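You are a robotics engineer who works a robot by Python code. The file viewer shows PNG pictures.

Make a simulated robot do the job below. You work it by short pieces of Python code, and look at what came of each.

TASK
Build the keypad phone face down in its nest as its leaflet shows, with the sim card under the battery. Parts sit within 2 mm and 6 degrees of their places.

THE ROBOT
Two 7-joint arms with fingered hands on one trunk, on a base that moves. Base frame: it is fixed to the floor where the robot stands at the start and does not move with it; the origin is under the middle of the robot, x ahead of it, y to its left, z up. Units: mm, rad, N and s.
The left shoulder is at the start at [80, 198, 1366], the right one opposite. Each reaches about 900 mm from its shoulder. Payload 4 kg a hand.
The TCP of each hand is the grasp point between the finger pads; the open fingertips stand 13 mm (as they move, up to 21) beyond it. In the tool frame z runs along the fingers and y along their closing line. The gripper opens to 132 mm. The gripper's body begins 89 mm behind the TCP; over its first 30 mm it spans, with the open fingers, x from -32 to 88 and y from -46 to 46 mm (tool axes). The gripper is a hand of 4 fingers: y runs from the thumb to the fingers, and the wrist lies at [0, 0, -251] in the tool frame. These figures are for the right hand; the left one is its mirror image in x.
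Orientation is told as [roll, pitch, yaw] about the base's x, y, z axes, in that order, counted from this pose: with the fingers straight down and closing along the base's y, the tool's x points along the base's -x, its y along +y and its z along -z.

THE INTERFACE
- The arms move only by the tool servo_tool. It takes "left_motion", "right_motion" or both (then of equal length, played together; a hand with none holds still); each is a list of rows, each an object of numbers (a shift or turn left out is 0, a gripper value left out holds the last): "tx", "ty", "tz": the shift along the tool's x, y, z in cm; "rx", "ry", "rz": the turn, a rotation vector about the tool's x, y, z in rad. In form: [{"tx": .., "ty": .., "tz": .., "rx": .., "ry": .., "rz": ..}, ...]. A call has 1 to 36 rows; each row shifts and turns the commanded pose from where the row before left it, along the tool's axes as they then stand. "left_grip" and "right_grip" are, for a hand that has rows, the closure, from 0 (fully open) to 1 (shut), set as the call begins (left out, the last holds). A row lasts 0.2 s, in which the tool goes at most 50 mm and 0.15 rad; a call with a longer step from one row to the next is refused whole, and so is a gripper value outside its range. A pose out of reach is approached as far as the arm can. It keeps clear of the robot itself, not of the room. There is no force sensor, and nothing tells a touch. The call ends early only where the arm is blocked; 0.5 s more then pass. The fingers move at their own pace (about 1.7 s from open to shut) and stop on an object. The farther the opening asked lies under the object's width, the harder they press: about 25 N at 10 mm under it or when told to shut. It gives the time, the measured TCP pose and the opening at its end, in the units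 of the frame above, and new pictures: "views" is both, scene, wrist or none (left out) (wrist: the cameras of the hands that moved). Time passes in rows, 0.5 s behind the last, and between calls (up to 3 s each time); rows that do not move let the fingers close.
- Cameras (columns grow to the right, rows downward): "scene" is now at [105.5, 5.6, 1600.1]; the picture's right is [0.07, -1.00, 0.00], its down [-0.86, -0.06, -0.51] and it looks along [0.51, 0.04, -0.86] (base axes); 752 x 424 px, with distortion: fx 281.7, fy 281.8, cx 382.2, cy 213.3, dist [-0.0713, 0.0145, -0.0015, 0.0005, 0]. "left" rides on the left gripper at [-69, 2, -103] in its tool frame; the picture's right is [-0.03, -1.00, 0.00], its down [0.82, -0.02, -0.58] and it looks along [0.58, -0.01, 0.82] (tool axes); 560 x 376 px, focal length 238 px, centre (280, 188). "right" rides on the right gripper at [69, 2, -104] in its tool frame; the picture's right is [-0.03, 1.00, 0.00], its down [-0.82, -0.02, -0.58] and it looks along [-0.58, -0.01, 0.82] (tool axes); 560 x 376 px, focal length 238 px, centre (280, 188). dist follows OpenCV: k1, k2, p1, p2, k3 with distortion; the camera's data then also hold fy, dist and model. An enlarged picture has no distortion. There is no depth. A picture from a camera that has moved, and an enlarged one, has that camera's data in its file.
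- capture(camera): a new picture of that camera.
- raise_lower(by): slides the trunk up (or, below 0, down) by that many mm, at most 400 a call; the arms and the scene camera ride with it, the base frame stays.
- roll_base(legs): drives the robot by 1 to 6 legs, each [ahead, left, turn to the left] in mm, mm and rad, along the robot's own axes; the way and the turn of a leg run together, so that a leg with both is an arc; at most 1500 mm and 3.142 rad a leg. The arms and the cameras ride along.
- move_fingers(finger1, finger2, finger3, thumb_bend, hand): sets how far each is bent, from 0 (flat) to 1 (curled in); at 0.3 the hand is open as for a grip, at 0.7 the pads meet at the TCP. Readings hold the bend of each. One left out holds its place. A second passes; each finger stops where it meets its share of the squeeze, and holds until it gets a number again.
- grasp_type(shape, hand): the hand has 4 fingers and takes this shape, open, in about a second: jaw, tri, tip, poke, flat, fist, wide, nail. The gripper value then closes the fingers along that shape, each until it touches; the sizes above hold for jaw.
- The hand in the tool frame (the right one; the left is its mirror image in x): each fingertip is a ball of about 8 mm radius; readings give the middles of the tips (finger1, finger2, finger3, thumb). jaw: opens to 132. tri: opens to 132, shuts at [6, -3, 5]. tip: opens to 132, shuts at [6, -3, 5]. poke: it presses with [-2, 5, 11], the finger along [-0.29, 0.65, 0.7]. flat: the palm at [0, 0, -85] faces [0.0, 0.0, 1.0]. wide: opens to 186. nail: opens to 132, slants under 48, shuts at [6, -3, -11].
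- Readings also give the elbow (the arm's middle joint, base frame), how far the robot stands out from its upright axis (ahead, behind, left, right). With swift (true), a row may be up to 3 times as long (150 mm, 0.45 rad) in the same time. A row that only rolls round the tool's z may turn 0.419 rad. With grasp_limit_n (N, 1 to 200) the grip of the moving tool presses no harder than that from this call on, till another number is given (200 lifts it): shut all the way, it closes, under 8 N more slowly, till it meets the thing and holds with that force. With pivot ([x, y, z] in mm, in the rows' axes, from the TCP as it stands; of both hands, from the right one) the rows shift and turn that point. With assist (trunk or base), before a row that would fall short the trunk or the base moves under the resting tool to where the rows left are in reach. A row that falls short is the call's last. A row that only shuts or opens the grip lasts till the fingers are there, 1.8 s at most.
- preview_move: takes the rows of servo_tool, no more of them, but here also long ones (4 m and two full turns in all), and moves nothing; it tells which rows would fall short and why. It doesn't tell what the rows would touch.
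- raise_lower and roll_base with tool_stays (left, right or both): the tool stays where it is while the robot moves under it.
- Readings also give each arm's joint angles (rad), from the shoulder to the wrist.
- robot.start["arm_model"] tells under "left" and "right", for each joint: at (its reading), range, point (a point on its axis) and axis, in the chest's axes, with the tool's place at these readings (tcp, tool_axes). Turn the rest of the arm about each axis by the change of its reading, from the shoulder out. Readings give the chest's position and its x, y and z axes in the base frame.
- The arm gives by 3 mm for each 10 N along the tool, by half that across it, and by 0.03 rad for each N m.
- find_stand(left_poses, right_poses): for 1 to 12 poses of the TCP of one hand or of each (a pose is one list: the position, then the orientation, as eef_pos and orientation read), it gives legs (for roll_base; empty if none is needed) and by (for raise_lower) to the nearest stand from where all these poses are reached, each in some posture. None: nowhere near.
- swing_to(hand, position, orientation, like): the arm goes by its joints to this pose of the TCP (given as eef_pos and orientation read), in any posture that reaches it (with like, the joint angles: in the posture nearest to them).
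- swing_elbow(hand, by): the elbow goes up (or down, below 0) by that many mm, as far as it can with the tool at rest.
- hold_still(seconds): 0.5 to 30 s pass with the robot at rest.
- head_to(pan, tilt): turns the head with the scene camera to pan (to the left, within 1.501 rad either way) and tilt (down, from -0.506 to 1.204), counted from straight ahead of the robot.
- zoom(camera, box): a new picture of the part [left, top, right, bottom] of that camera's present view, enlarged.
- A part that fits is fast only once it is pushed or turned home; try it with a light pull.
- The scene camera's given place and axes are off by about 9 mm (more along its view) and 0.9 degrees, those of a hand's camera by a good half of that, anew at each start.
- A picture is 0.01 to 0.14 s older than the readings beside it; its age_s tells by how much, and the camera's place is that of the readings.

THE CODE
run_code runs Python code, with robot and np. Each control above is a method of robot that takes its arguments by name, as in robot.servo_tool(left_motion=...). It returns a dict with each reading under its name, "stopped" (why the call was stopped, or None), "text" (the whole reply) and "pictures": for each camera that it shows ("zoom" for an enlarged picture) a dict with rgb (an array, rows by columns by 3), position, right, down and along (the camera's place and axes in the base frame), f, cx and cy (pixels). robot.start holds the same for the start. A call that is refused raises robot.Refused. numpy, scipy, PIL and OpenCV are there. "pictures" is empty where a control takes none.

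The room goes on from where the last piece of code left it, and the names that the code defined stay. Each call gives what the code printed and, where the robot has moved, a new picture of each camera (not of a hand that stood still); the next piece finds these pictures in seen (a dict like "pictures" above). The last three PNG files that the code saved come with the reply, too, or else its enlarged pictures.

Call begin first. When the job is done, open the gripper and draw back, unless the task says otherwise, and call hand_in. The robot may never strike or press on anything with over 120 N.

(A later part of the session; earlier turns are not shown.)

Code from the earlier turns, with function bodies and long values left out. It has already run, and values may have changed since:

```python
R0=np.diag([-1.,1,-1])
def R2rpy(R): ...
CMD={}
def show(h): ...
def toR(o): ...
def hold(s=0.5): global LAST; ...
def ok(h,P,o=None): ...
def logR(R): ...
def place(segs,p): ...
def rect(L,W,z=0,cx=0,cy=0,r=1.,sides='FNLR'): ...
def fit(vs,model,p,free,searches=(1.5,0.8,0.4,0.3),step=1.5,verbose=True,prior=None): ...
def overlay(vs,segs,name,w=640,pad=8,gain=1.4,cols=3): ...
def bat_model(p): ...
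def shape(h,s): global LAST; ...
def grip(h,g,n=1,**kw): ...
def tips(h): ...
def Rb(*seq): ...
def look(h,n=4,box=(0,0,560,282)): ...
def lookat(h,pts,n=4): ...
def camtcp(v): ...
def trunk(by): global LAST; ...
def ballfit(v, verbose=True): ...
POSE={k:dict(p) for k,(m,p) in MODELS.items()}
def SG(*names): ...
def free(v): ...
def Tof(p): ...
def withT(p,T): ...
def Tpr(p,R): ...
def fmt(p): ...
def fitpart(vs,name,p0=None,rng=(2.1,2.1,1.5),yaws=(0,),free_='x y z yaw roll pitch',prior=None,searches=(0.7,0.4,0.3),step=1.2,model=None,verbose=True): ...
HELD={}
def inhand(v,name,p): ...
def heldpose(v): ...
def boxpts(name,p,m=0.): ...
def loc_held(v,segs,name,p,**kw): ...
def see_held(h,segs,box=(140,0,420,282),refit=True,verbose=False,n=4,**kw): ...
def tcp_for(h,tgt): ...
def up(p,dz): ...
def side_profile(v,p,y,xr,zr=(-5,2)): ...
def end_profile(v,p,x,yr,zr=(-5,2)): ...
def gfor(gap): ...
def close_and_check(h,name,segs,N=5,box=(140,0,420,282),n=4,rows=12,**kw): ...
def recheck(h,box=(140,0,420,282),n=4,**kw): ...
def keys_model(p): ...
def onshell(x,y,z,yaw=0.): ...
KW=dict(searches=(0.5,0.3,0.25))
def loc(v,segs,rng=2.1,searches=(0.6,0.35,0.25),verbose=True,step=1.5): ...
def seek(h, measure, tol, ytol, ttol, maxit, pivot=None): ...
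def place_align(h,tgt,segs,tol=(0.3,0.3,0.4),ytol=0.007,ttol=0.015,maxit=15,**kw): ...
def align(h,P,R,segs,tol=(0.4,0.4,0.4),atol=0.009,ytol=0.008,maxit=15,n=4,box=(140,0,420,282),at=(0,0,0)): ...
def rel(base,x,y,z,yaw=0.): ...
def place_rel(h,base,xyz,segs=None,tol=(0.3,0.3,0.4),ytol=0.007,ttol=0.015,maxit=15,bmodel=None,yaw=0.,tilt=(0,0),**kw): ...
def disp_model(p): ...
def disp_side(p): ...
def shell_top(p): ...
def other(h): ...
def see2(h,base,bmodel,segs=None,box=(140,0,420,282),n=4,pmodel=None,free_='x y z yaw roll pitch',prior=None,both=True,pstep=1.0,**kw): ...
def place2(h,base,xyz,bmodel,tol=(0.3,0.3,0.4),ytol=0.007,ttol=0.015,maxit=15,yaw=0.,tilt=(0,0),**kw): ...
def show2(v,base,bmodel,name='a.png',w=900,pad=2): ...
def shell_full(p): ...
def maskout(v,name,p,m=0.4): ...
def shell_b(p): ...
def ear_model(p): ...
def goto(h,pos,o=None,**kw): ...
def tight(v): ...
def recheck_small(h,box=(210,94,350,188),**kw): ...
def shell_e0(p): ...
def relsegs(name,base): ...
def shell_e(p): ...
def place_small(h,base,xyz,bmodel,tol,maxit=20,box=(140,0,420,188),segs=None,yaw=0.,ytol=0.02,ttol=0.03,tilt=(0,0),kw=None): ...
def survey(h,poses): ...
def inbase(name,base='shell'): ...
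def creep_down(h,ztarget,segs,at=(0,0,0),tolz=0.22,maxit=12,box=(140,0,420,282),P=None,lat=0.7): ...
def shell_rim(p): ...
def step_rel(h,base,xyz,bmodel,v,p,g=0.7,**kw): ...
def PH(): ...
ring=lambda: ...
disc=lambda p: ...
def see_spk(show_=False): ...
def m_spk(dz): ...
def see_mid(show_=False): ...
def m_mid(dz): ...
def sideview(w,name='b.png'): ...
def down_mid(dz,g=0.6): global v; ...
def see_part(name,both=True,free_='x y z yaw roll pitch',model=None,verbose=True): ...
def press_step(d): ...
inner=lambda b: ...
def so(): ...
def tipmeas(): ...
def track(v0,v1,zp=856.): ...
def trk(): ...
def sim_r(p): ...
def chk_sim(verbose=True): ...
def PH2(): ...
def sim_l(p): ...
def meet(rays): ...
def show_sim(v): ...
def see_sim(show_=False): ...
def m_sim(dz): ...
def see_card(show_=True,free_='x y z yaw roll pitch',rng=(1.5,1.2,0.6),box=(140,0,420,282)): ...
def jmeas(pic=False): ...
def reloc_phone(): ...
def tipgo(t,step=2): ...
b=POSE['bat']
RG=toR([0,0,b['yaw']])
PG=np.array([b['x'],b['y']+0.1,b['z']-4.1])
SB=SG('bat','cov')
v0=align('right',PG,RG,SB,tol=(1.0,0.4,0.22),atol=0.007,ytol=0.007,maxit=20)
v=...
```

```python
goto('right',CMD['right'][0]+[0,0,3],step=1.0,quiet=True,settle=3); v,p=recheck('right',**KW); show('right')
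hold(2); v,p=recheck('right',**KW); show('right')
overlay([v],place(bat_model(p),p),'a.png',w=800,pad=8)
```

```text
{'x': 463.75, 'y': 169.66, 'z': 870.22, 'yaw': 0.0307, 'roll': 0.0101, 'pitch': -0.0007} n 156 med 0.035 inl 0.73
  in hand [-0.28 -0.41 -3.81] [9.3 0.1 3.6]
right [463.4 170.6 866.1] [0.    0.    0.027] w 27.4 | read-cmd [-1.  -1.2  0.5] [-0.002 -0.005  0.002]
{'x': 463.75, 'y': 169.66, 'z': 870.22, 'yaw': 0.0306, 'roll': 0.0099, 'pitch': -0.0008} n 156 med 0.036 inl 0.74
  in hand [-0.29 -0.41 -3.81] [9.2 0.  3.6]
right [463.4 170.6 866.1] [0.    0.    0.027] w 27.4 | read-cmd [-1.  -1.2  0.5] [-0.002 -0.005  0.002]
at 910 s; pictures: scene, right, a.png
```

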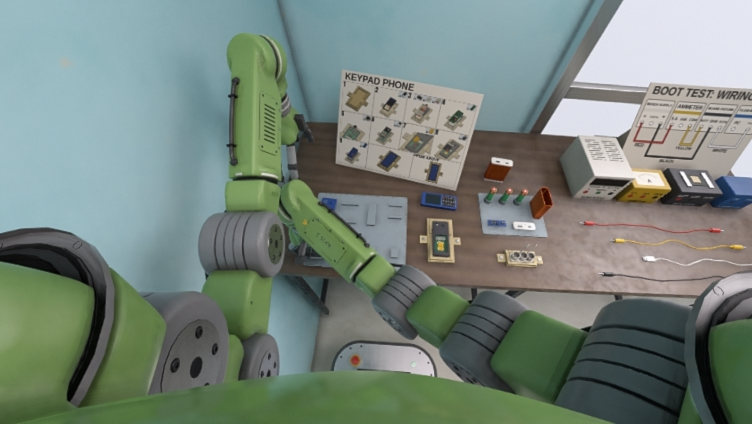

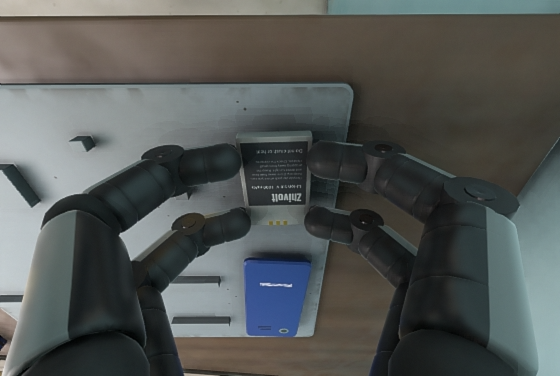

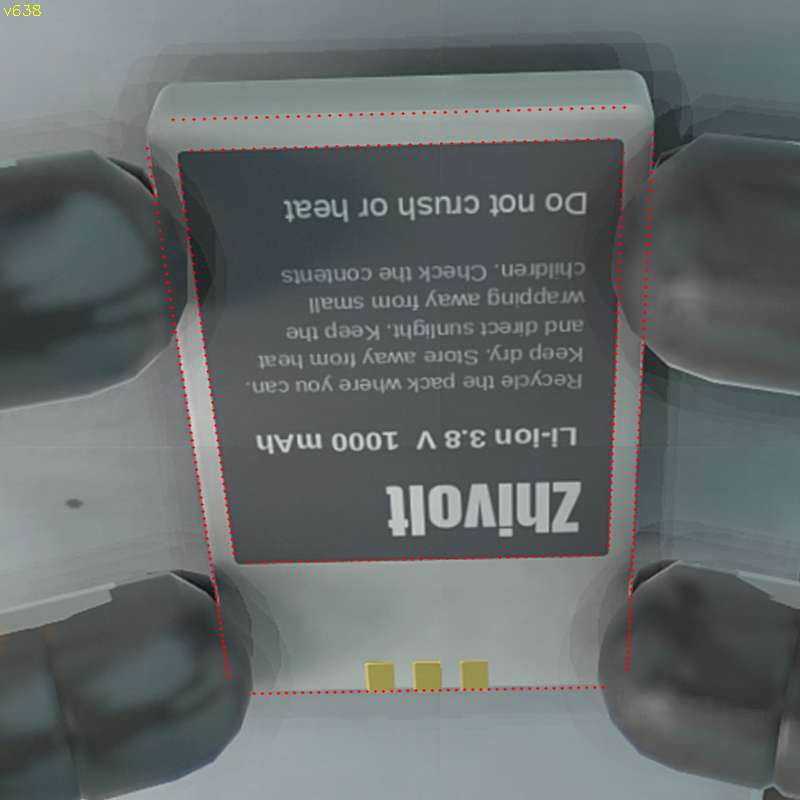

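```python
goto('right',CMD['right'][0]+[0,0,16],step=3,quiet=True,settle=1)
goto('right',[480,40,883],[0,0,0],step=6,astep=0.01,quiet=True,settle=2); v,p=recheck('right',**KW)
WIN=rel('mid',POSE['mid']['xw'],0,0); print(fmt(WIN))
Pt,Rt=tcp_for('right',dict(WIN,z=871.3+6.3+9))
goto('right',Pt+[2,1.5,0],Rt,step=6,astep=0.01,quiet=True,settle=3); v,p=recheck('right',**KW)
goto('left',[580,150,1000],Rb(('z',1.57)),quiet=True)
goto('left',[545,60,945],Rb(('z',1.57),('x',-0.2)),quiet=True)
goto('left',[510,-55,905],Rb(('z',1.57),('x',-0.45)),quiet=True); hold(); so()
v=look('right',4,(140,0,420,282)); loc_held(v,SG('nesto','mid'),'bat',heldpose(v),rng=3.0)
w=lookat('left',SG('nesto'),6); loc_held(w,SG('nesto','mid'),'bat',heldpose(v),rng=4.2)
p=fitpart([v],'bat',heldpose(v),rng=(0.6,0.6,0.6),**KW)
overlay([v,w],np.concatenate([SG('mid'),place(bat_model(p),p)]),'a.png',w=900,pad=0); free(v); free(w)
```

```text
{'x': 479.29, 'y': 37.97, 'z': 890.66, 'yaw': 0.0028, 'roll': 0.0, 'pitch': 0.0012} n 151 med 0.024 inl 0.75
  in hand [-0.33 -0.42 -3.77] [ 6.2 -1.9  3. ]
xyz 505.51 -184.06 871.35 rpy 0.0000 0.0000 0.0005
{'x': 506.03, 'y': -180.23, 'z': 891.08, 'yaw': 0.0032, 'roll': -0.0429, 'pitch': 0.006} n 164 med 0.016 inl 0.76
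  in hand [-0.33  0.02 -3.75] [-30.1   2.4   2.6]
elbows [212.6, 135.6, 1084.2] [211.0, -228.5, 1051.6] out [526.0, 275.0, 281.0, 276.0] chest [66.5, -45.3, 1363.2]
right 641 TCP [ 505.32 -181.32  887.58] [-0.013, 0.004, -0.0] vs cmd [-1.86  0.84  4.76] n 486 med 0.031 inl 0.77 drot [ 0.7 -1.2  0.2]
left 642 TCP [507.92 -54.86 903.06] [0.0033, 0.4489, 1.5743] vs cmd [-2.08  0.14 -1.94] n 592 med 0.071 inl 0.62 drot [-0.4  0.3 -2.3]
{'x': 505.66, 'y': -181.97, 'z': 891.73, 'yaw': 0.0043, 'roll': -0.0007, 'pitch': 0.0062} n 164 med 0.017 inl 0.76
at 931 s; pictures: scene, right, left, a.png
```

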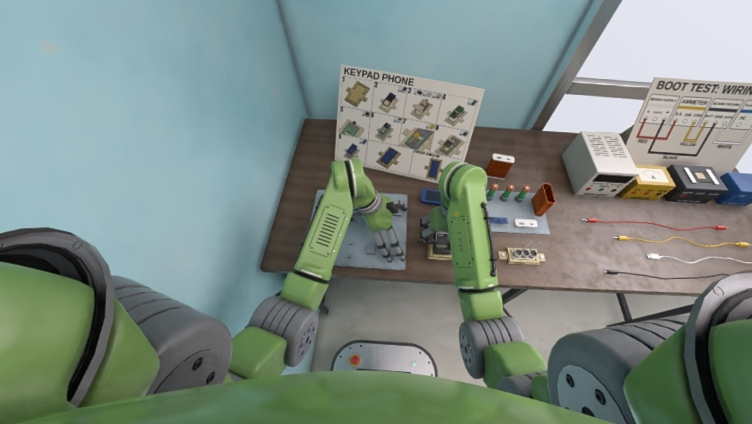

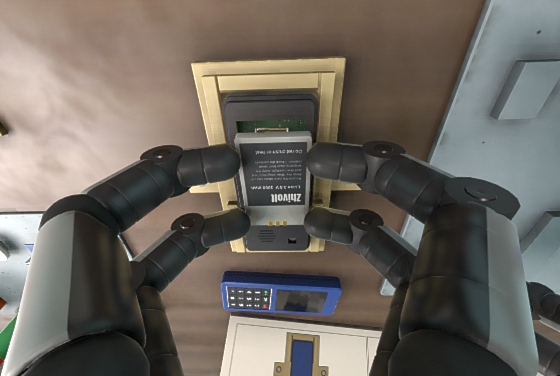

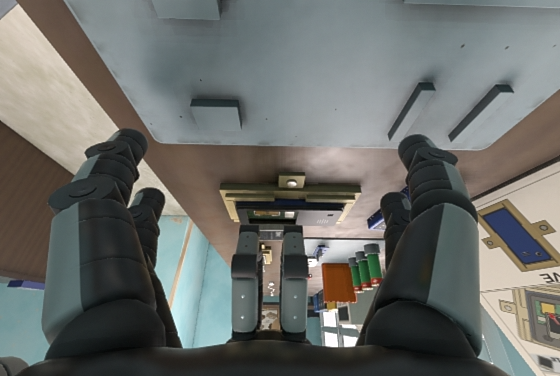

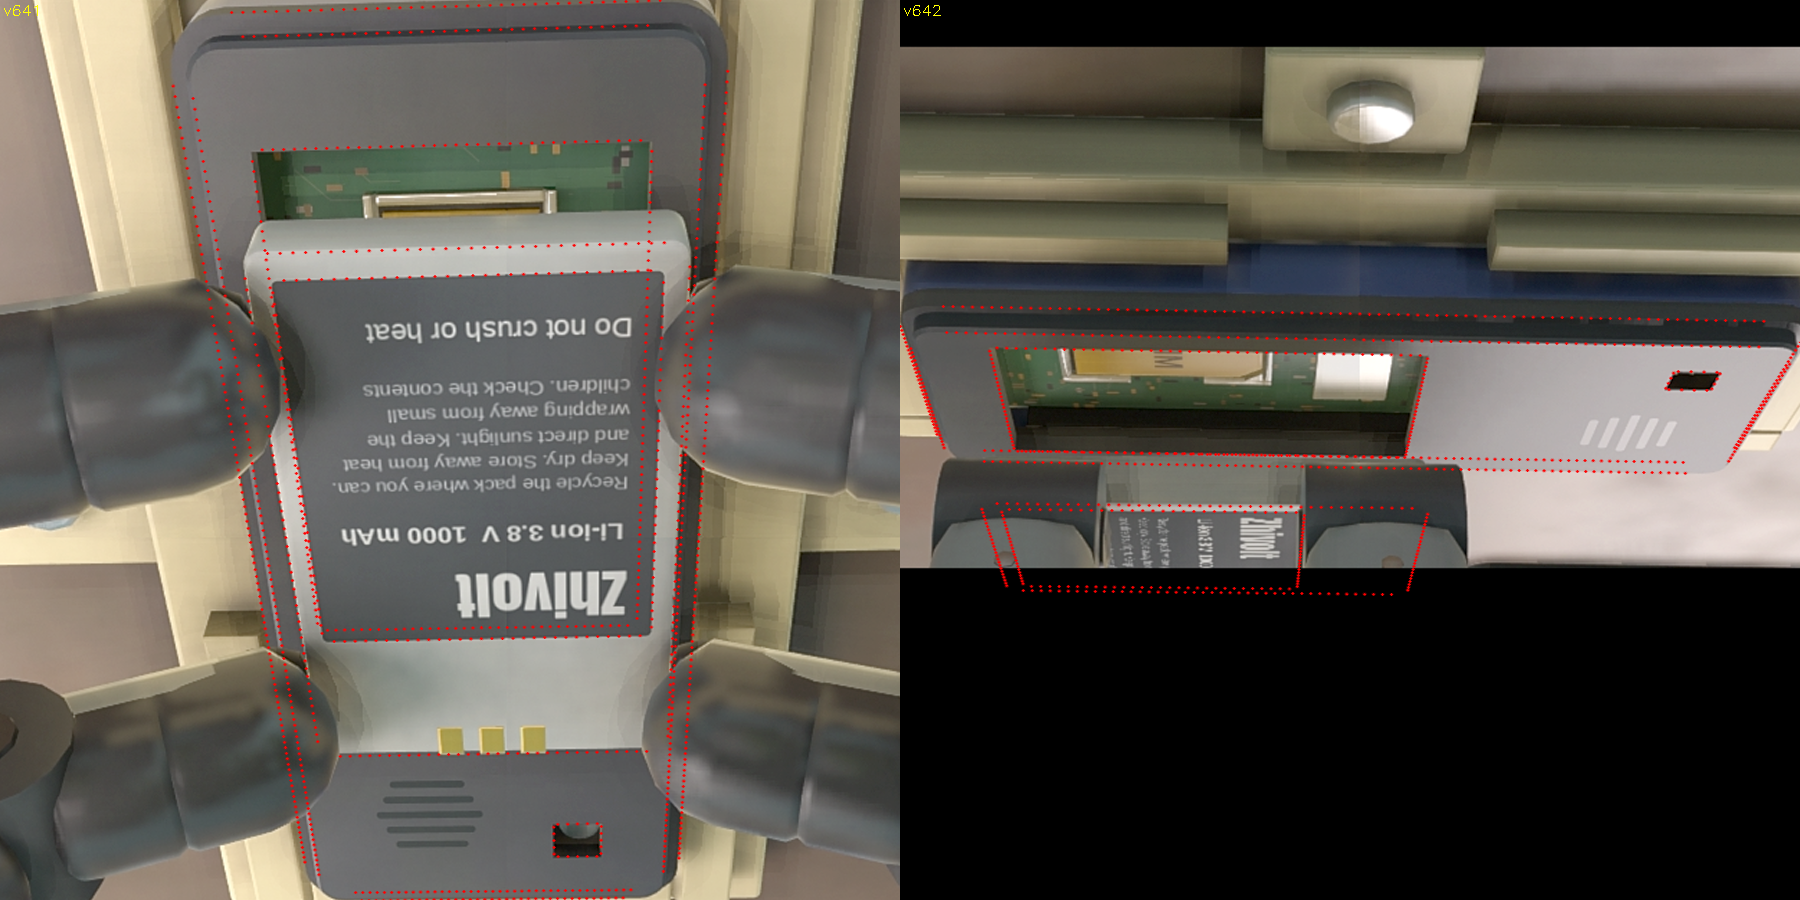

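```python
lab=lambda p: rect(p['Ll'],p['Wl'],0,p['xl'],r=0.8)
POSE['bat'].update(xl=-6.1)
def see_bat(show_=False):
    name,T=HELD['right']
    v=look('right',4,(140,0,420,282)); loc_held(v,SG('nesto','mid'),name,heldpose(v),verbose=show_); p=heldpose(v)
    tight(v); p=fitpart([v],name,p,rng=(0.6,0.6,0),verbose=show_,model=lab,step=0.7,searches=(0.5,0.3,0.2),prior={'z':0.2,'roll':0.02,'pitch':0.02})
    T2=np.linalg.inv(Tpr(*camtcp(v)))@Tof(p); v['slip']=(T2[:3,3]-T[:3,3],logR(T[:3,:3].T@T2[:3,:3])); HELD['right']=(name,T2)
    m0=v['mask']; v['mask']=maskout(v,name,p,1.0); v.pop('gx',None)
    q=fitpart([v],'mid',rng=(0.3,0.3,0),free_='x y yaw',verbose=False,**KW); v['mask']=m0; v['mid']=q
    if show_: print('in hand',T2[:3,3].round(2),(logR(R0.T@T2[:3,:3])*1e3).round(1))
    print('     mid shift',np.round([q[k]-POSE['mid'][k] for k in ('x','y','yaw')],3))
    v['part']=p; free(v); return v,p
def m_bat(ztop):
    def m():
        v,p=see_bat(); q=v['mid']; Tq=Tof(dict(q,roll=0,pitch=0)); P=Tq[:3,3]+Tq[:3,:3]@[q['xw'],0,0]; tgt=dict(x=P[0],y=P[1],z=ztop,yaw=q['yaw'],roll=0,pitch=0)
        return v,Tof(tgt)[:3,3]-Tof(p)[:3,3],logR(Tof(tgt)[:3,:3]@Tof(p)[:3,:3].T),Tof(p)[:3,3]
    return m
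for i in range(2): v,p=see_bat(True); print(fmt(p))
v=seek('right',m_bat(871.3+6.3+3.0),(0.4,0.4,0.7),0.005,0.008,10); p=v['part']
w=lookat('left',SG('nesto'),6); loc_held(w,SG('nesto','mid'),'bat',p,rng=3.0)
overlay([v,w],np.concatenate([SG('mid')[:4],place(lab(p)+rect(53,34,-6.3,r=1),p)]),'a.png',w=900,pad=4); free(w)
```

```text
right 643 TCP [ 505.32 -181.32  887.58] [-0.013, 0.004, -0.0] vs cmd [-1.86  0.84  4.76] n 485 med 0.031 inl 0.77 drot [ 0.7 -1.2  0.2]
{'x': 505.61, 'y': -181.97, 'z': 891.74, 'yaw': 0.0037, 'roll': -0.0021, 'pitch': 0.0071} n 169 med 0.007 inl 0.99
in hand [-0.27 -0.71 -4.15] [10.9  3.   3.7]
     mid shift [ 0.147 -0.013 -0.   ]
xyz 505.61 -181.97 891.74 rpy -0.0021 0.0071 0.0037
right 644 TCP [ 505.32 -181.32  887.58] [-0.013, 0.004, -0.0] vs cmd [-1.85  0.84  4.76] n 486 med 0.031 inl 0.78 drot [ 0.7 -1.2  0.2]
{'x': 505.6, 'y': -181.97, 'z': 891.74, 'yaw': 0.0037, 'roll': -0.0019, 'pitch': 0.0072} n 169 med 0.006 inl 1.0
in hand [-0.27 -0.71 -4.15] [11.   3.1  3.8]
     mid shift [ 0.149 -0.014 -0.   ]
xyz 505.60 -181.97 891.74 rpy -0.0019 0.0072 0.0037
     mid shift [ 0.147 -0.013 -0.   ]
  0 err [  0.05  -2.1  -11.14] [ 1.9 -7.2 -3.5] inl 0.77 [ 0.  0. -0.] [ 0.02  0.04 -0.02]
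     mid shift [-0.287 -0.01  -0.   ]
  1 err [ 0.42  1.06 -0.17] [ 1.5  2.2 -3.4] inl 0.88 [0. 0. 0.] [-0.25 -0.01 -0.03]
     mid shift [ 0.157 -0.008 -0.   ]
  2 err [ 0.86  0.64 -0.64] [0.3 5.3 2.6] inl 0.86 [-0.  0.  0.] [-0.04  0.02  0.01]
     mid shift [-0.271 -0.006 -0.   ]
  3 err [ 0.42 -0.16  0.11] [0.4 3.8 2.4] inl 0.90 [-0.  0.  0.] [-0.06 -0.01 -0.02]
     mid shift [ 0.143 -0.006 -0.   ]
  4 err [-0.09  0.14 -0.69] [0.7 5.9 2.6] inl 0.81 [-0. -0.  0.] [ 0.02 -0.01  0.  ]
left 650 TCP [508.01 -54.91 903.03] [0.0037, 0.4492, 1.5741] vs cmd [-1.99  0.09 -1.97] n 509 med 0.052 inl 0.61 drot [-0.7 -0.1 -2.5]
at 935 s; pictures: scene, right, a.png
```

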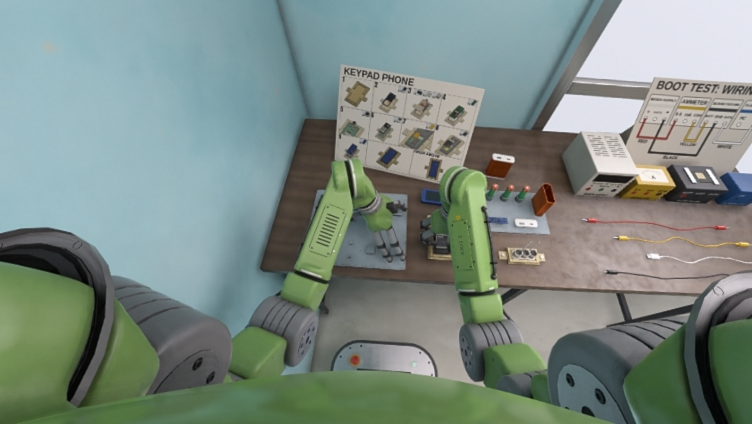

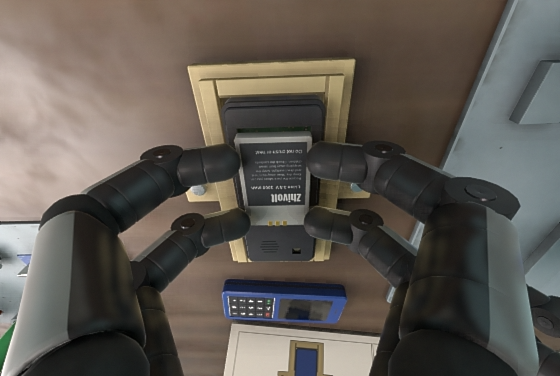

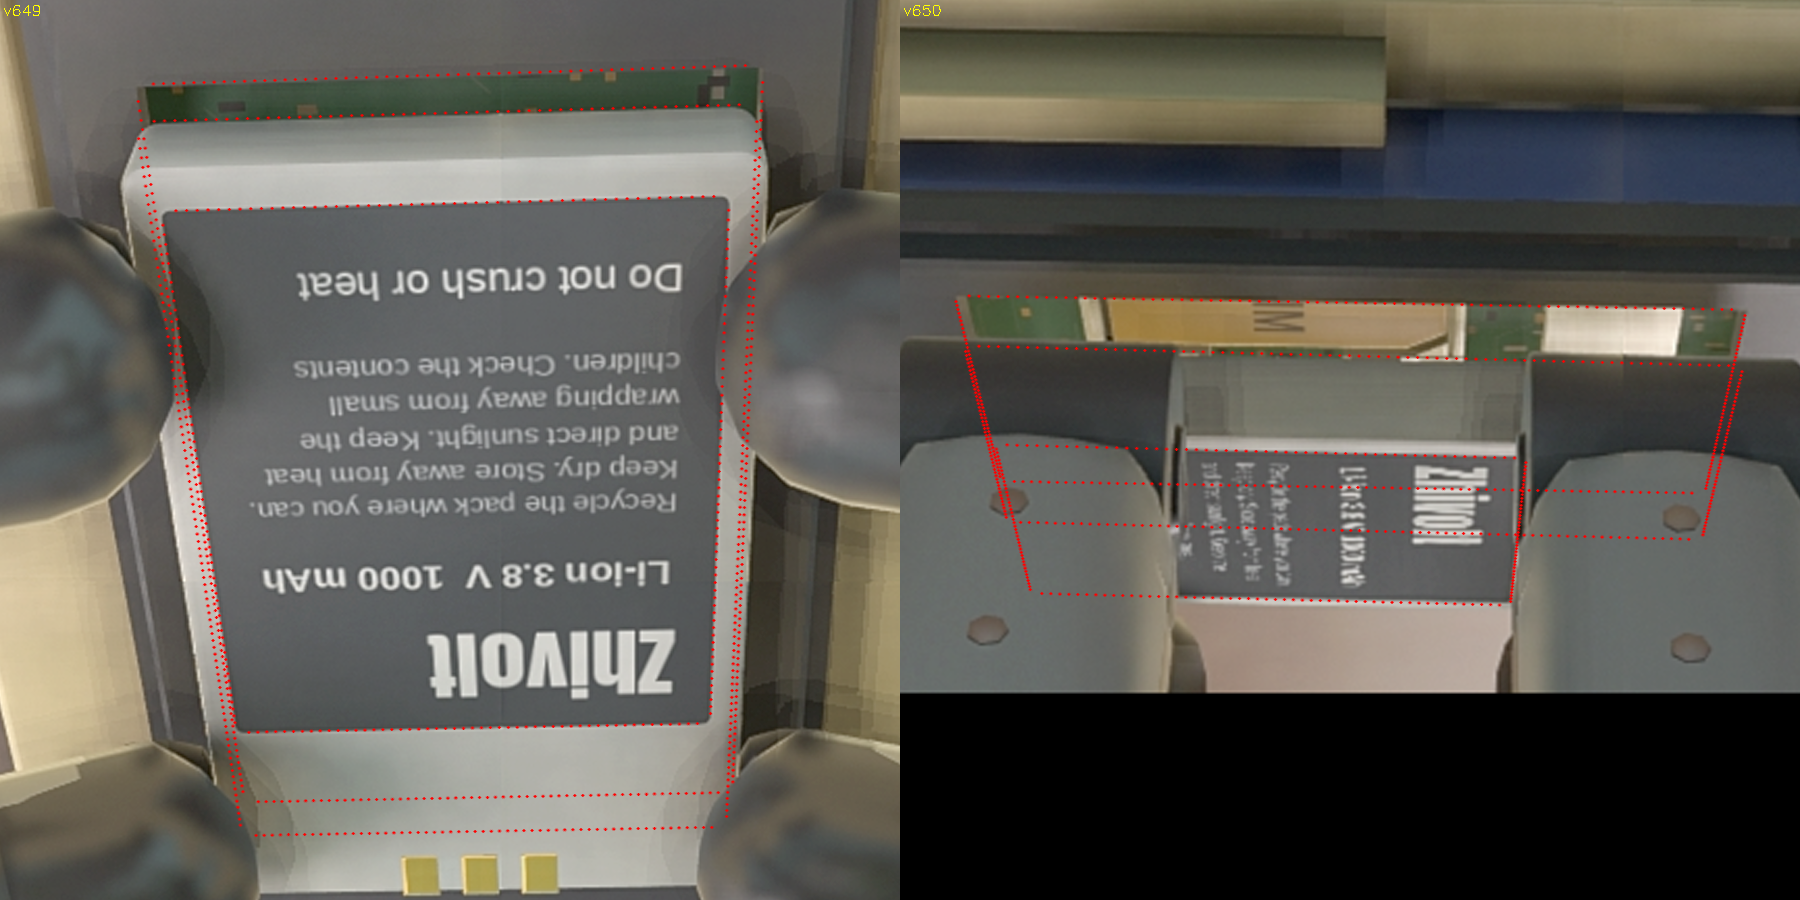

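```python
winm=lambda p: rect(p['Lw'],p['Ww'],0,p['xw'])+rect(p['Lc'],p['Lc'],0,p['xc'],p['yc'],r=0.5)
def see_bat(show_=False):
    name,T=HELD['right']
    v=look('right',4,(140,0,420,282)); loc_held(v,SG('nesto','mid'),name,heldpose(v),verbose=show_); p=heldpose(v)
    tight(v); p=fitpart([v],name,p,rng=(0.6,0.6,0),verbose=show_,model=lab,step=0.7,searches=(0.5,0.3,0.2),prior={'z':0.2,'roll':0.02,'pitch':0.02})
    T2=np.linalg.inv(Tpr(*camtcp(v)))@Tof(p); v['slip']=(T2[:3,3]-T[:3,3],logR(T[:3,:3].T@T2[:3,:3])); HELD['right']=(name,T2)
    m0=v['mask']; v['mask']=maskout(v,name,p,0.3); v.pop('gx',None)
    q=fit([v],winm,POSE['mid'],'x y',searches=(0.4,0.25),step=0.6,verbose=False); v['mask']=m0; v['mid']=q
    print('     mid shift',np.round([q[k]-POSE['mid'][k] for k in ('x','y','yaw')],3))
    v['part']=p; free(v); return v,p
v=seek('right',m_bat(871.3+6.3+1.1),(0.22,0.22,0.5),0.005,0.009,16); p=v['part']
overlay([v],np.concatenate([SG('mid')[:4],place(lab(p)+rect(53,34,-6.3,r=1),p)]),'a.png',w=1000,pad=4)
```

```text
mid shift [ 0.159 -0.069  0.   ]
  0 err [-0.07  0.07 -2.59] [0.7 5.9 2.9] inl 0.81 [ 0. -0.  0.] [0.01 0.   0.01]
     mid shift [ 0.162 -0.093  0.   ]
  1 err [-0.03  0.23  0.19] [ 1.6 -5.4  3.2] inl 0.86 [0. 0. 0.] [-0.1   0.02 -0.02]
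     mid shift [ 0.164 -0.082  0.   ]
  2 err [ 0.28 -0.63  0.81] [ 1.6 -6.   3.1] inl 0.95 [ 0. -0. -0.] [-0.01 -0.   -0.02]
     mid shift [0.192 0.03  0.   ]
  3 err [0.22 0.82 0.61] [-0.2  0.8 -5.6] inl 0.88 [-0.  0.  0.] [-0.09  0.    0.  ]
     mid shift [ 0.192 -0.07   0.   ]
  4 err [ 0.39 -0.41  0.25] [ 6.5  1.7 -6.1] inl 0.89 [0.01 0.15 0.05] [-7.13 -0.82  0.31]
     mid shift [ 0.163 -0.061  0.   ]
  5 err [ 0.47 -0.93  0.16] [42.1  2.8  2.8] inl 0.92 [-0.01  0.7   0.24] [-34.82  -1.87  -0.3 ]
     mid shift [ 0.108 -0.056  0.   ]
  6 err [0.31 0.62 0.76] [-17.3   1.2  -4.5] inl 0.91 [-0.01 -0.29 -0.25] [13.77 -4.81  1.19]
     mid shift [ 0.184 -0.051  0.   ]
  7 err [-0.47  0.74  0.3 ] [-9.2  2.4 -4.7] inl 0.85 [ 0. -0. -0.] [ 0.46 -0.07  0.08]
     mid shift [0.123 0.015 0.   ]
  8 err [0.77 1.74 0.17] [-36.8  10.4  -4.2] inl 0.87 [ 0.05 -0.57  0.07] [28.08 -9.57 -0.28]
     mid shift [ 0.162 -0.059  0.   ]
  9 err [-1.1  -0.38 -0.67] [3.6 4.8 4.8] inl 0.80 [-0.01 -0.    0.02] [ 0.39 -0.56  0.21]
     mid shift [ 0.147 -0.07   0.   ]
  10 err [-1.01 -0.17  0.14] [3.8 5.5 4.5] inl 0.75 [-0.01  0.01  0.01] [-0.72  0.47  0.08]
     mid shift [ 0.16  -0.073  0.   ]
  11 err [-0.88 -1.14 -0.2 ] [12.6 -3.6 -4.6] inl 0.78 [-0.02  0.06  0.  ] [-8.91  7.24  0.16]
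     mid shift [ 0.152 -0.042  0.   ]
  12 err [-0.67 -0.92 -0.06] [ 7.3 -5.3  1.3] inl 0.80 [0. 0. 0.] [-0.53  0.23 -0.01]
     mid shift [ 0.16  -0.053  0.   ]
  13 err [-0.62 -0.96  0.02] [ 7.5 -5.5  1.2] inl 0.78 [-0.  0.  0.] [-0.12 -0.01 -0.01]
     mid shift [ 0.297 -0.047  0.   ]
  14 err [ 0.56 -0.68  0.65] [ 7.5 -4.8  1.2] inl 0.88 [-0. -0. -0.] [ 0.26 -0.37 -0.01]
     mid shift [ 0.164 -0.037  0.   ]
  15 err [-0.5  -0.61  0.36] [-1.3 -7.   1.1] inl 0.80 [0. 0. 0.] [-0.19  0.51  0.09]
  not converged
at 950 s; pictures: scene, a.png
```

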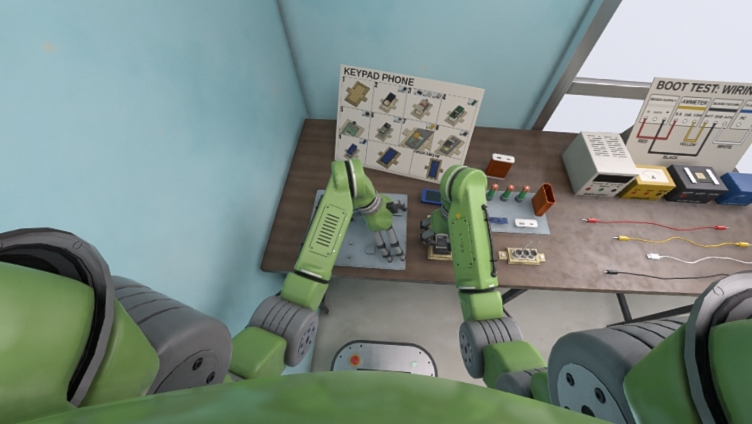

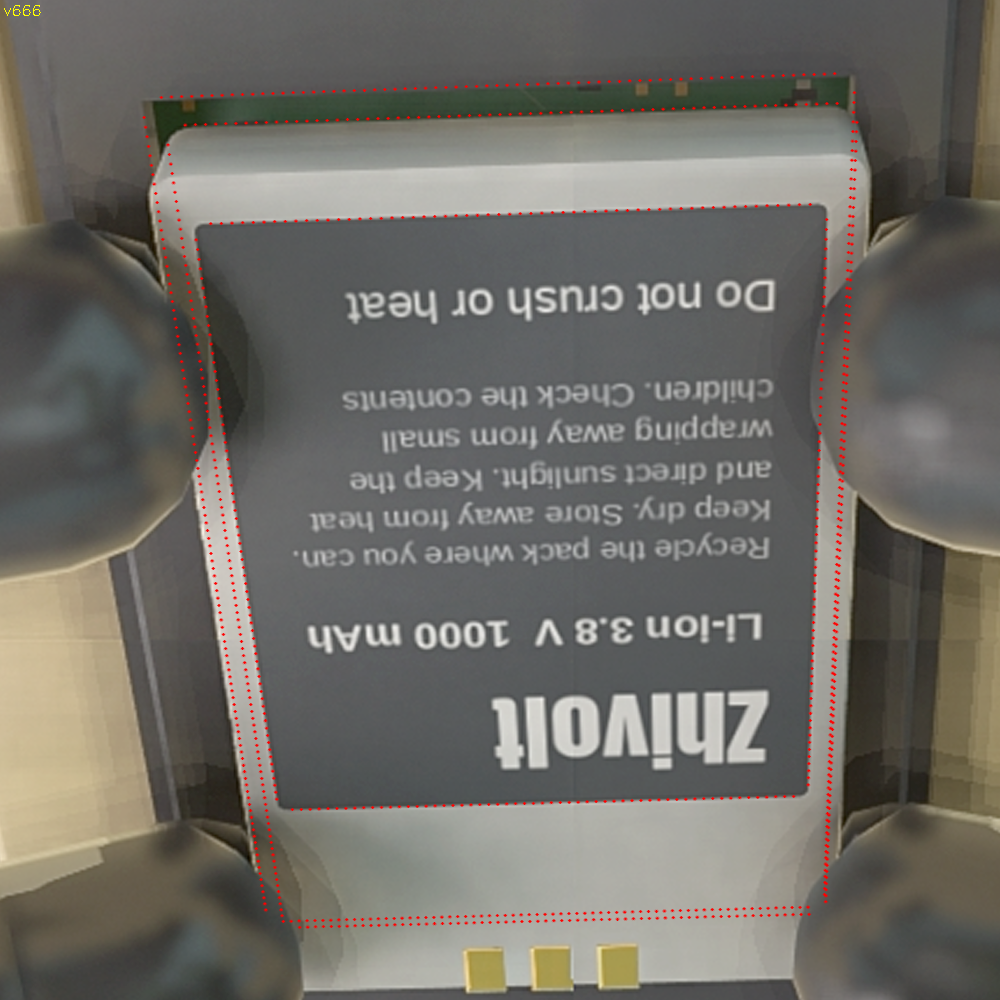

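```python
def errbat(ztop):
    v,e,ew,pt=m_bat(ztop)(); print('  err',e.round(2),(ew*1e3).round(1),'slip',v['slip'][0].round(2),(v['slip'][1]*1e3).round(1)); return v,e,ew
ZT=871.3+6.3+1.1
v,e,ew=errbat(ZT); goals=[]
for it in range(10):
    if abs(e[0])<0.35 and abs(e[1])<0.35 and abs(e[2])<0.9: break
    goals.append(CMD['right'][0]+e); G=np.mean(goals[-2:],0)
    goto('right',G,step=0.5,quiet=True,settle=3); v,e,ew=errbat(ZT)
else: print('not in tolerance')
if abs(e[0])<0.35 and abs(e[1])<0.35:
    goto('right',CMD['right'][0]+[0.3*e[0],0.3*e[1],e[2]-2.4],step=0.6,quiet=True,settle=3); v,e,ew=errbat(ZT-2.4)
p=v['part']; overlay([v],np.concatenate([SG('mid')[:4],place(lab(p),p)]),'a.png',w=1000,pad=4)
```

```text
mid shift [ 0.164 -0.038  0.   ]
  err [-0.5  -0.61  0.36] [-1.3 -7.   1.1] slip [-0.  0.  0.] [-0. -0. -0.]
     mid shift [ 0.205 -0.054  0.   ]
  err [ 0.59  0.77 -0.41] [-1.7 -7.3  1.2] slip [0. 0. 0.] [-0.1  0.   0. ]
     mid shift [ 0.204 -0.07   0.   ]
  err [ 0.58  0.75 -0.4 ] [-1.6 -7.3  1.1] slip [-0.  0.  0.] [0. 0. 0.]
     mid shift [ 0.341 -0.08   0.   ]
  err [ 0.84 -0.11  0.28] [-0.2 -9.8  1.3] slip [0.01 0.02 0.02] [-1.2  2.9 -0.3]
     mid shift [ 0.197 -0.071  0.   ]
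  err [-0.21 -0.04  1.24] [ -5.1 -28.2   1.9] slip [-0.02  0.07  0.24] [ 5.3 18.  -0.5]
     mid shift [ 0.266 -0.039  0.   ]
  err [ 1.04 -0.54 -0.46] [ -5.5 -27.7   2.2] slip [-0.   -0.03 -0.  ] [ 0.6 -0.1 -0.2]
     mid shift [ 0.17  -0.052  0.   ]
  err [-0.49 -0.44  0.67] [ -6.  -28.2   2.2] slip [ 0. -0.  0.] [ 0.  0. -0.]
     mid shift [ 0.167 -0.243  0.   ]
  err [-0.51  0.28  0.2 ] [  0.6 -23.6   2.1] slip [-0.02  0.2  -0.08] [-5.2 -4.   0.1]
     mid shift [ 0.192 -0.179  0.   ]
  err [ 0.66  0.62 -0.2 ] [  1.3 -23.5   2.2] slip [ 0.01  0.   -0.01] [-0.4  0.  -0.1]
     mid shift [ 0.161 -0.256  0.   ]
  err [-0.34 -0.22 -0.51] [  0.4 -17.2   2.8] slip [-0.   -0.12 -0.08] [ 0.3 -6.6 -0.6]
     mid shift [ 0.378 -0.324  0.   ]
  err [-0.69  0.14  0.74] [  0.4 -20.1   2.1] slip [ 0.01 -0.01 -0.01] [ 0.5 -0.1  0.2]
at 961 s; pictures: scene, a.png
```

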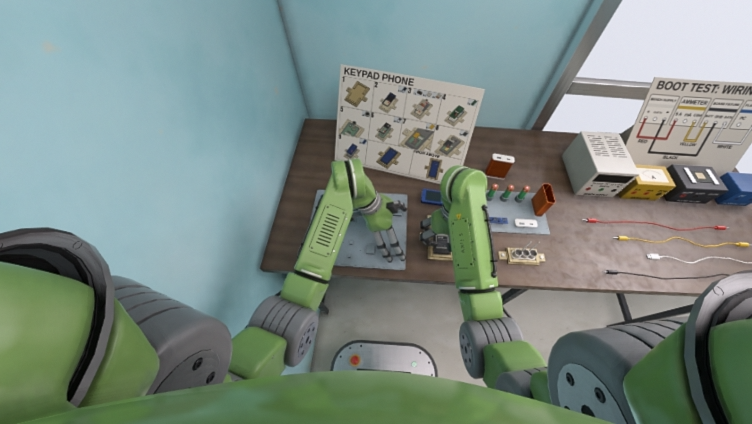

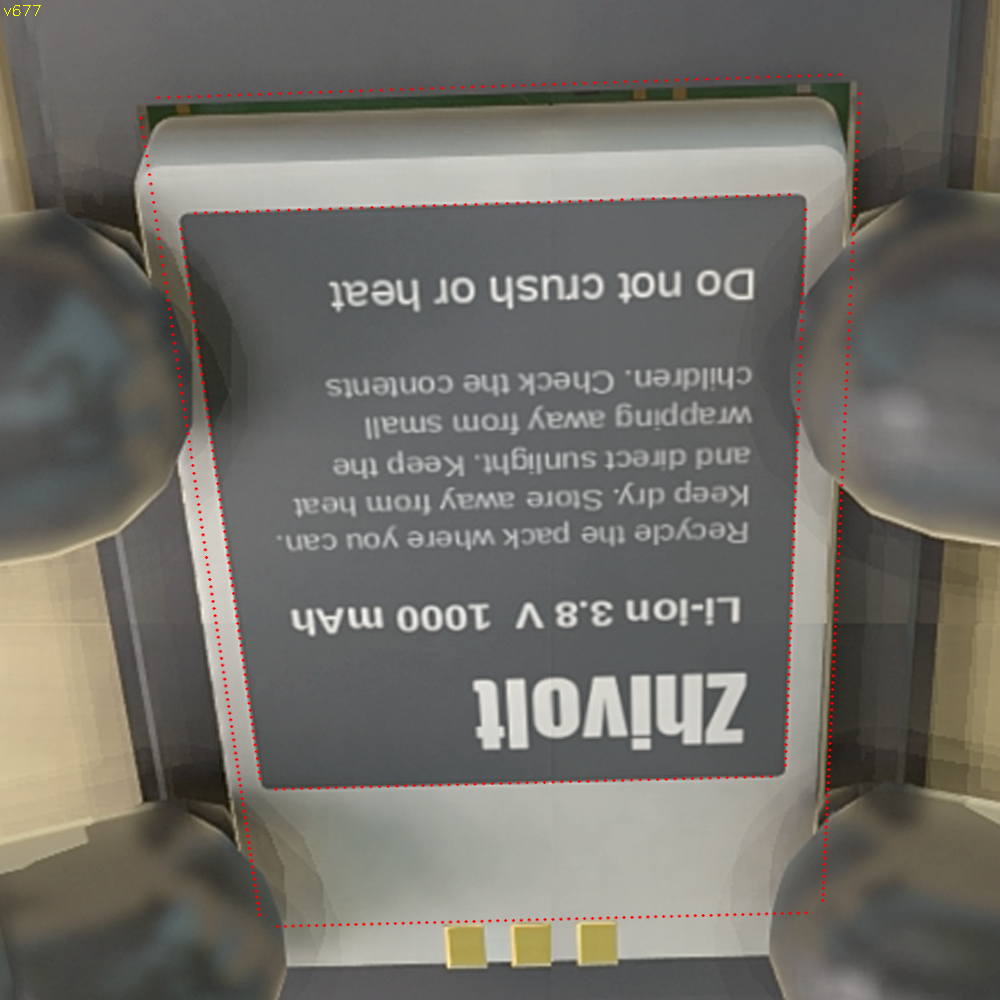

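```python
goto('right',CMD['right'][0]+[-0.4,0,-1.1],step=0.5,quiet=True,settle=3); v,e,ew=errbat(874.3)
grip('right',gfor(41),n=6); hold(0.6); POSE['bat']=dict(v['part'],z=870.8,roll=0,pitch=0); HELD.pop('right',None)
goto('right',CMD['right'][0]+[0,0,16],step=3,quiet=True,settle=3)
v=look('right',4,(140,0,420,282)); loc_held(v,SG('nesto'),'mid',POSE['mid'])
w=lookat('left',SG('nesto'),6); loc_held(w,SG('nesto'),'mid',POSE['mid'],rng=3.0)
q=fitpart([v,w],'mid',rng=(0.6,0.6,0),free_='x y yaw',model=winm,**KW); POSE['mid']=q
p=fitpart([v,w],'bat',rng=(0.9,0.9,0.9),model=lab,step=0.7,searches=(0.5,0.3,0.2)); POSE['bat']=p
print('battery in window',(np.linalg.inv(Tof(q))@Tof(p))[:3,3].round(2)-[q['xw'],0,0])
overlay([v,w],np.concatenate([place(winm(q),q),place(lab(p),p)]),'a.png',w=900,pad=4); free(w); free(v)
```

```text
mid shift [ 0.385 -0.346  0.   ]
  err [-0.49 -0.62 -1.53] [ -1.3 -19.2   2. ] slip [ 0.04 -0.06  0.05] [ 1.3 -1.   0.2]
right 679 TCP [ 505.73 -183.11  888.36] [-0.0003, 0.0141, -0.006] vs cmd [-2.35  0.35  5.14] n 235 med 0.015 inl 0.99 drot [ 0.8  0.2 -1. ]
left 680 TCP [508.02 -53.83 903.3 ] [0.0002, 0.4487, 1.5715] vs cmd [-1.98  1.17 -1.7 ] n 314 med 0.035 inl 0.75 drot [-0.3  0.5  0.8]
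{'x': 523.53, 'y': -184.35, 'yaw': -0.0021} n 229 med 0.041 inl 0.69
{'x': 506.4, 'y': -183.95, 'z': 870.53, 'yaw': -0.0027, 'roll': 0.0036, 'pitch': -0.0029} n 324 med 0.032 inl 0.8
battery in window [ 0.512  0.37  -0.83 ]
at 967 s; pictures: scene, right, a.png
```

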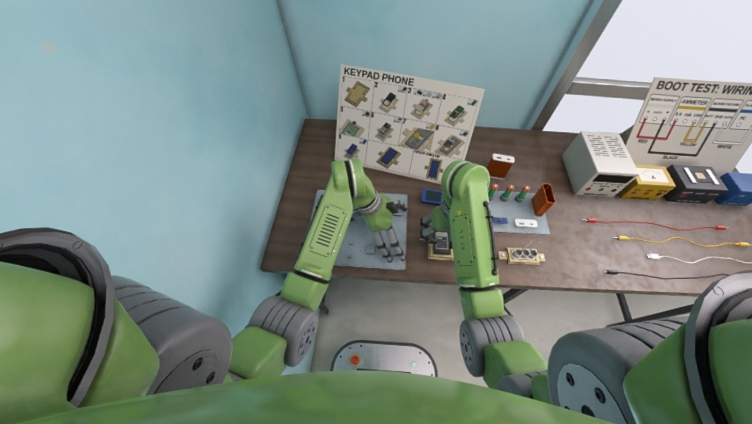

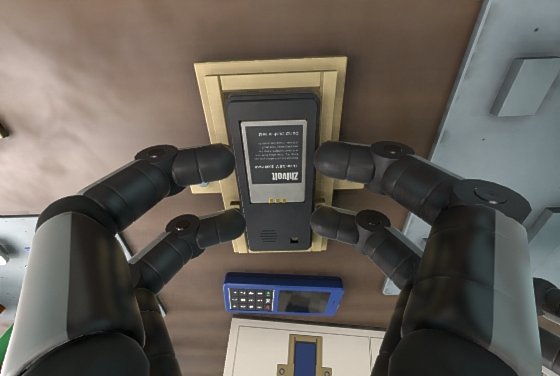

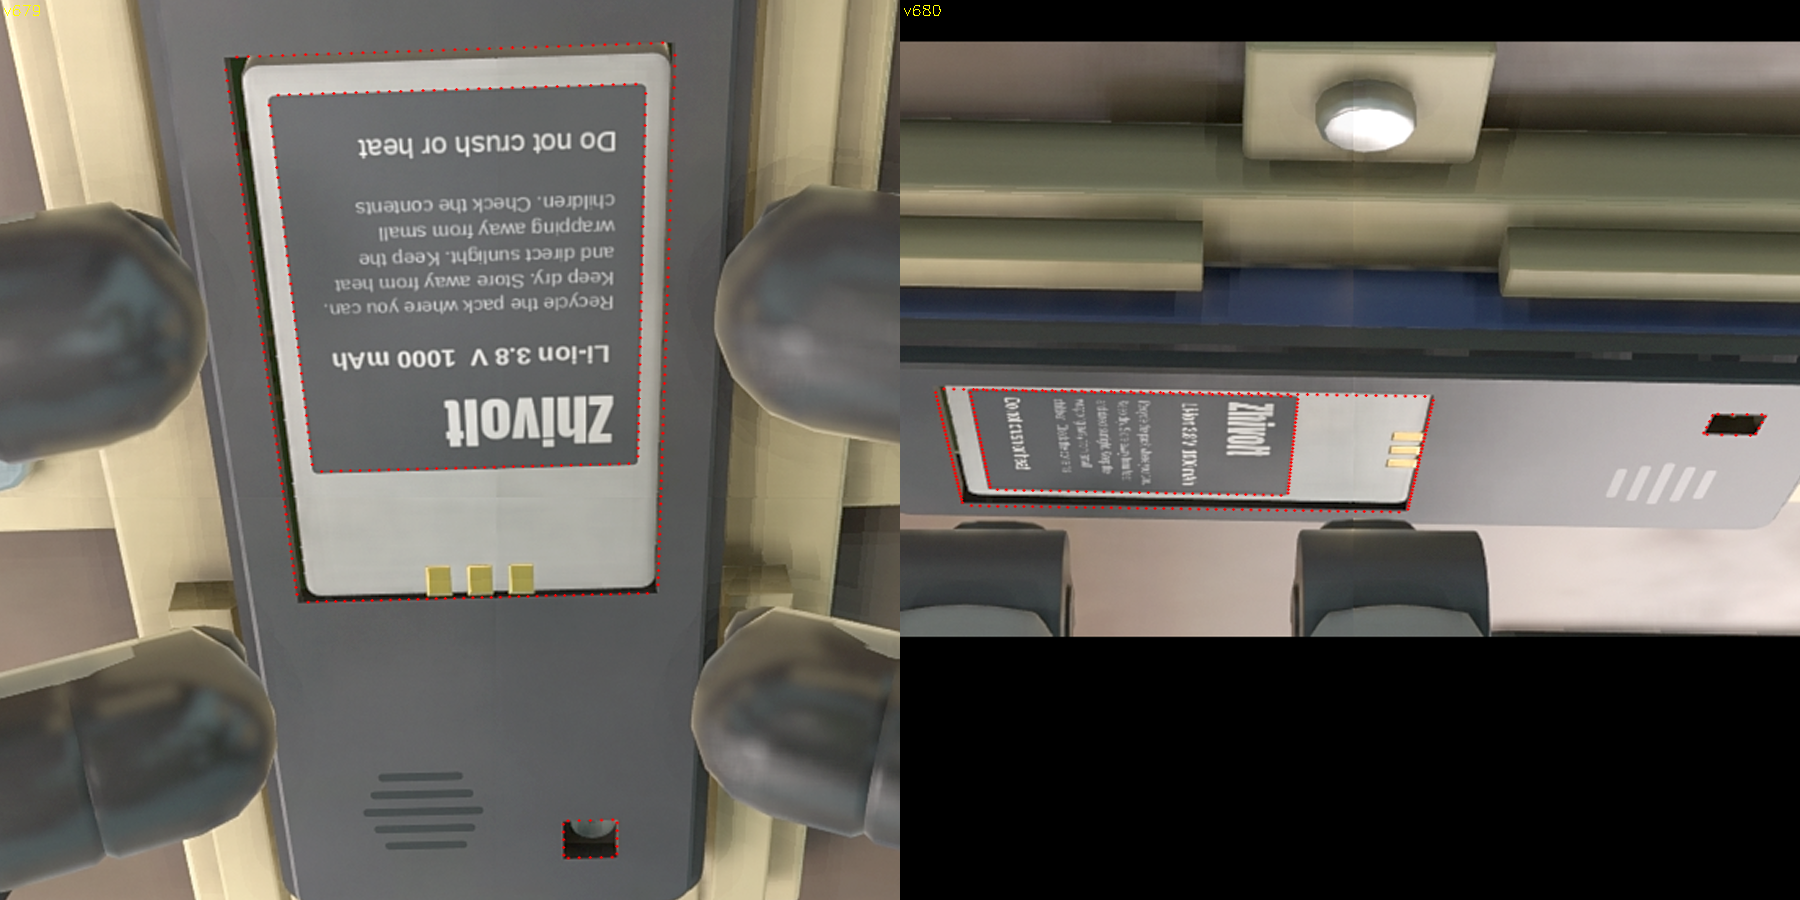

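```python
grip('right',gfor(12),n=6,grasp_limit_n=30)
PB=np.array([POSE['bat']['x'],POSE['bat']['y']+0.2,870.53-2.7]); SN=SG('nesto','mid')
def tcpm():
    v=look('right',4,(140,0,420,282)); P_,R_=loc(v,SN,verbose=False); free(v); print('tcp-contact',(P_-PB).round(2),(R2rpy(R_)*1e3).round(1),'inl %.2f'%v['inl']); return P_,R_
P_,R_=tcpm(); goto('right',CMD['right'][0]+PB+[0,0,4]-P_,toR([0,0,0])@R_.T@CMD['right'][1],step=4,quiet=True,settle=3)
P_,R_=tcpm(); goto('right',CMD['right'][0]+PB+[0,0,-2.6]-P_,step=1,quiet=True,settle=3)
P_,R_=tcpm()
goto('right',CMD['right'][0]+[0,0,25],step=3,quiet=True); grip('right',gfor(55),n=8,grasp_limit_n=6); hold(0.5)
v=look('right',4,(140,0,420,282)); loc_held(v,SG('nesto'),'mid',POSE['mid'])
w=lookat('left',SG('nesto'),6); loc_held(w,SG('nesto'),'mid',POSE['mid'],rng=3.0)
q=fitpart([v,w],'mid',rng=(0.6,0.6,0),free_='x y yaw',model=winm,**KW); POSE['mid']=q
p=fitpart([v,w],'bat',rng=(0.9,0.9,0.9),model=lab,step=0.7,searches=(0.5,0.3,0.2)); POSE['bat']=p
print('battery in window',(np.linalg.inv(Tof(q))@Tof(p))[:3,3].round(2)-[q['xw'],0,0])
overlay([v,w],np.concatenate([place(winm(q),q),place(lab(p),p)]),'a.png',w=700,pad=4); free(w); free(v)
```

```text
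tcp-contact [-0.59  0.57 20.47] [-0.2 14.7 -6.6] inl 0.88
tcp-contact [-0.08  0.21  3.42] [1.9 0.1 2.5] inl 0.93
tcp-contact [ 0.31  0.39 -0.19] [ 3.4 -2.2  2.1] inl 0.82
right 684 TCP [ 505.77 -184.04  890.12] [0.0015, -0.0002, 0.0024] vs cmd [-2.98  0.19  4.39] n 275 med 0.016 inl 0.97 drot [ 0.8 -0.  -1.2]
left 685 TCP [508.04 -53.84 903.32] [0.0003, 0.4487, 1.5716] vs cmd [-1.96  1.16 -1.68] n 312 med 0.031 inl 0.73 drot [-0.2  0.5  0.7]
{'x': 524.15, 'y': -184.23, 'yaw': -0.0022} n 209 med 0.216 inl 0.39
{'x': 506.31, 'y': -184.22, 'z': 870.69, 'yaw': -0.0018, 'roll': 0.0023, 'pitch': -0.0064} n 292 med 0.033 inl 0.9
battery in window [-0.198 -0.03  -0.66 ]
at 978 s; pictures: scene, right, a.png
```

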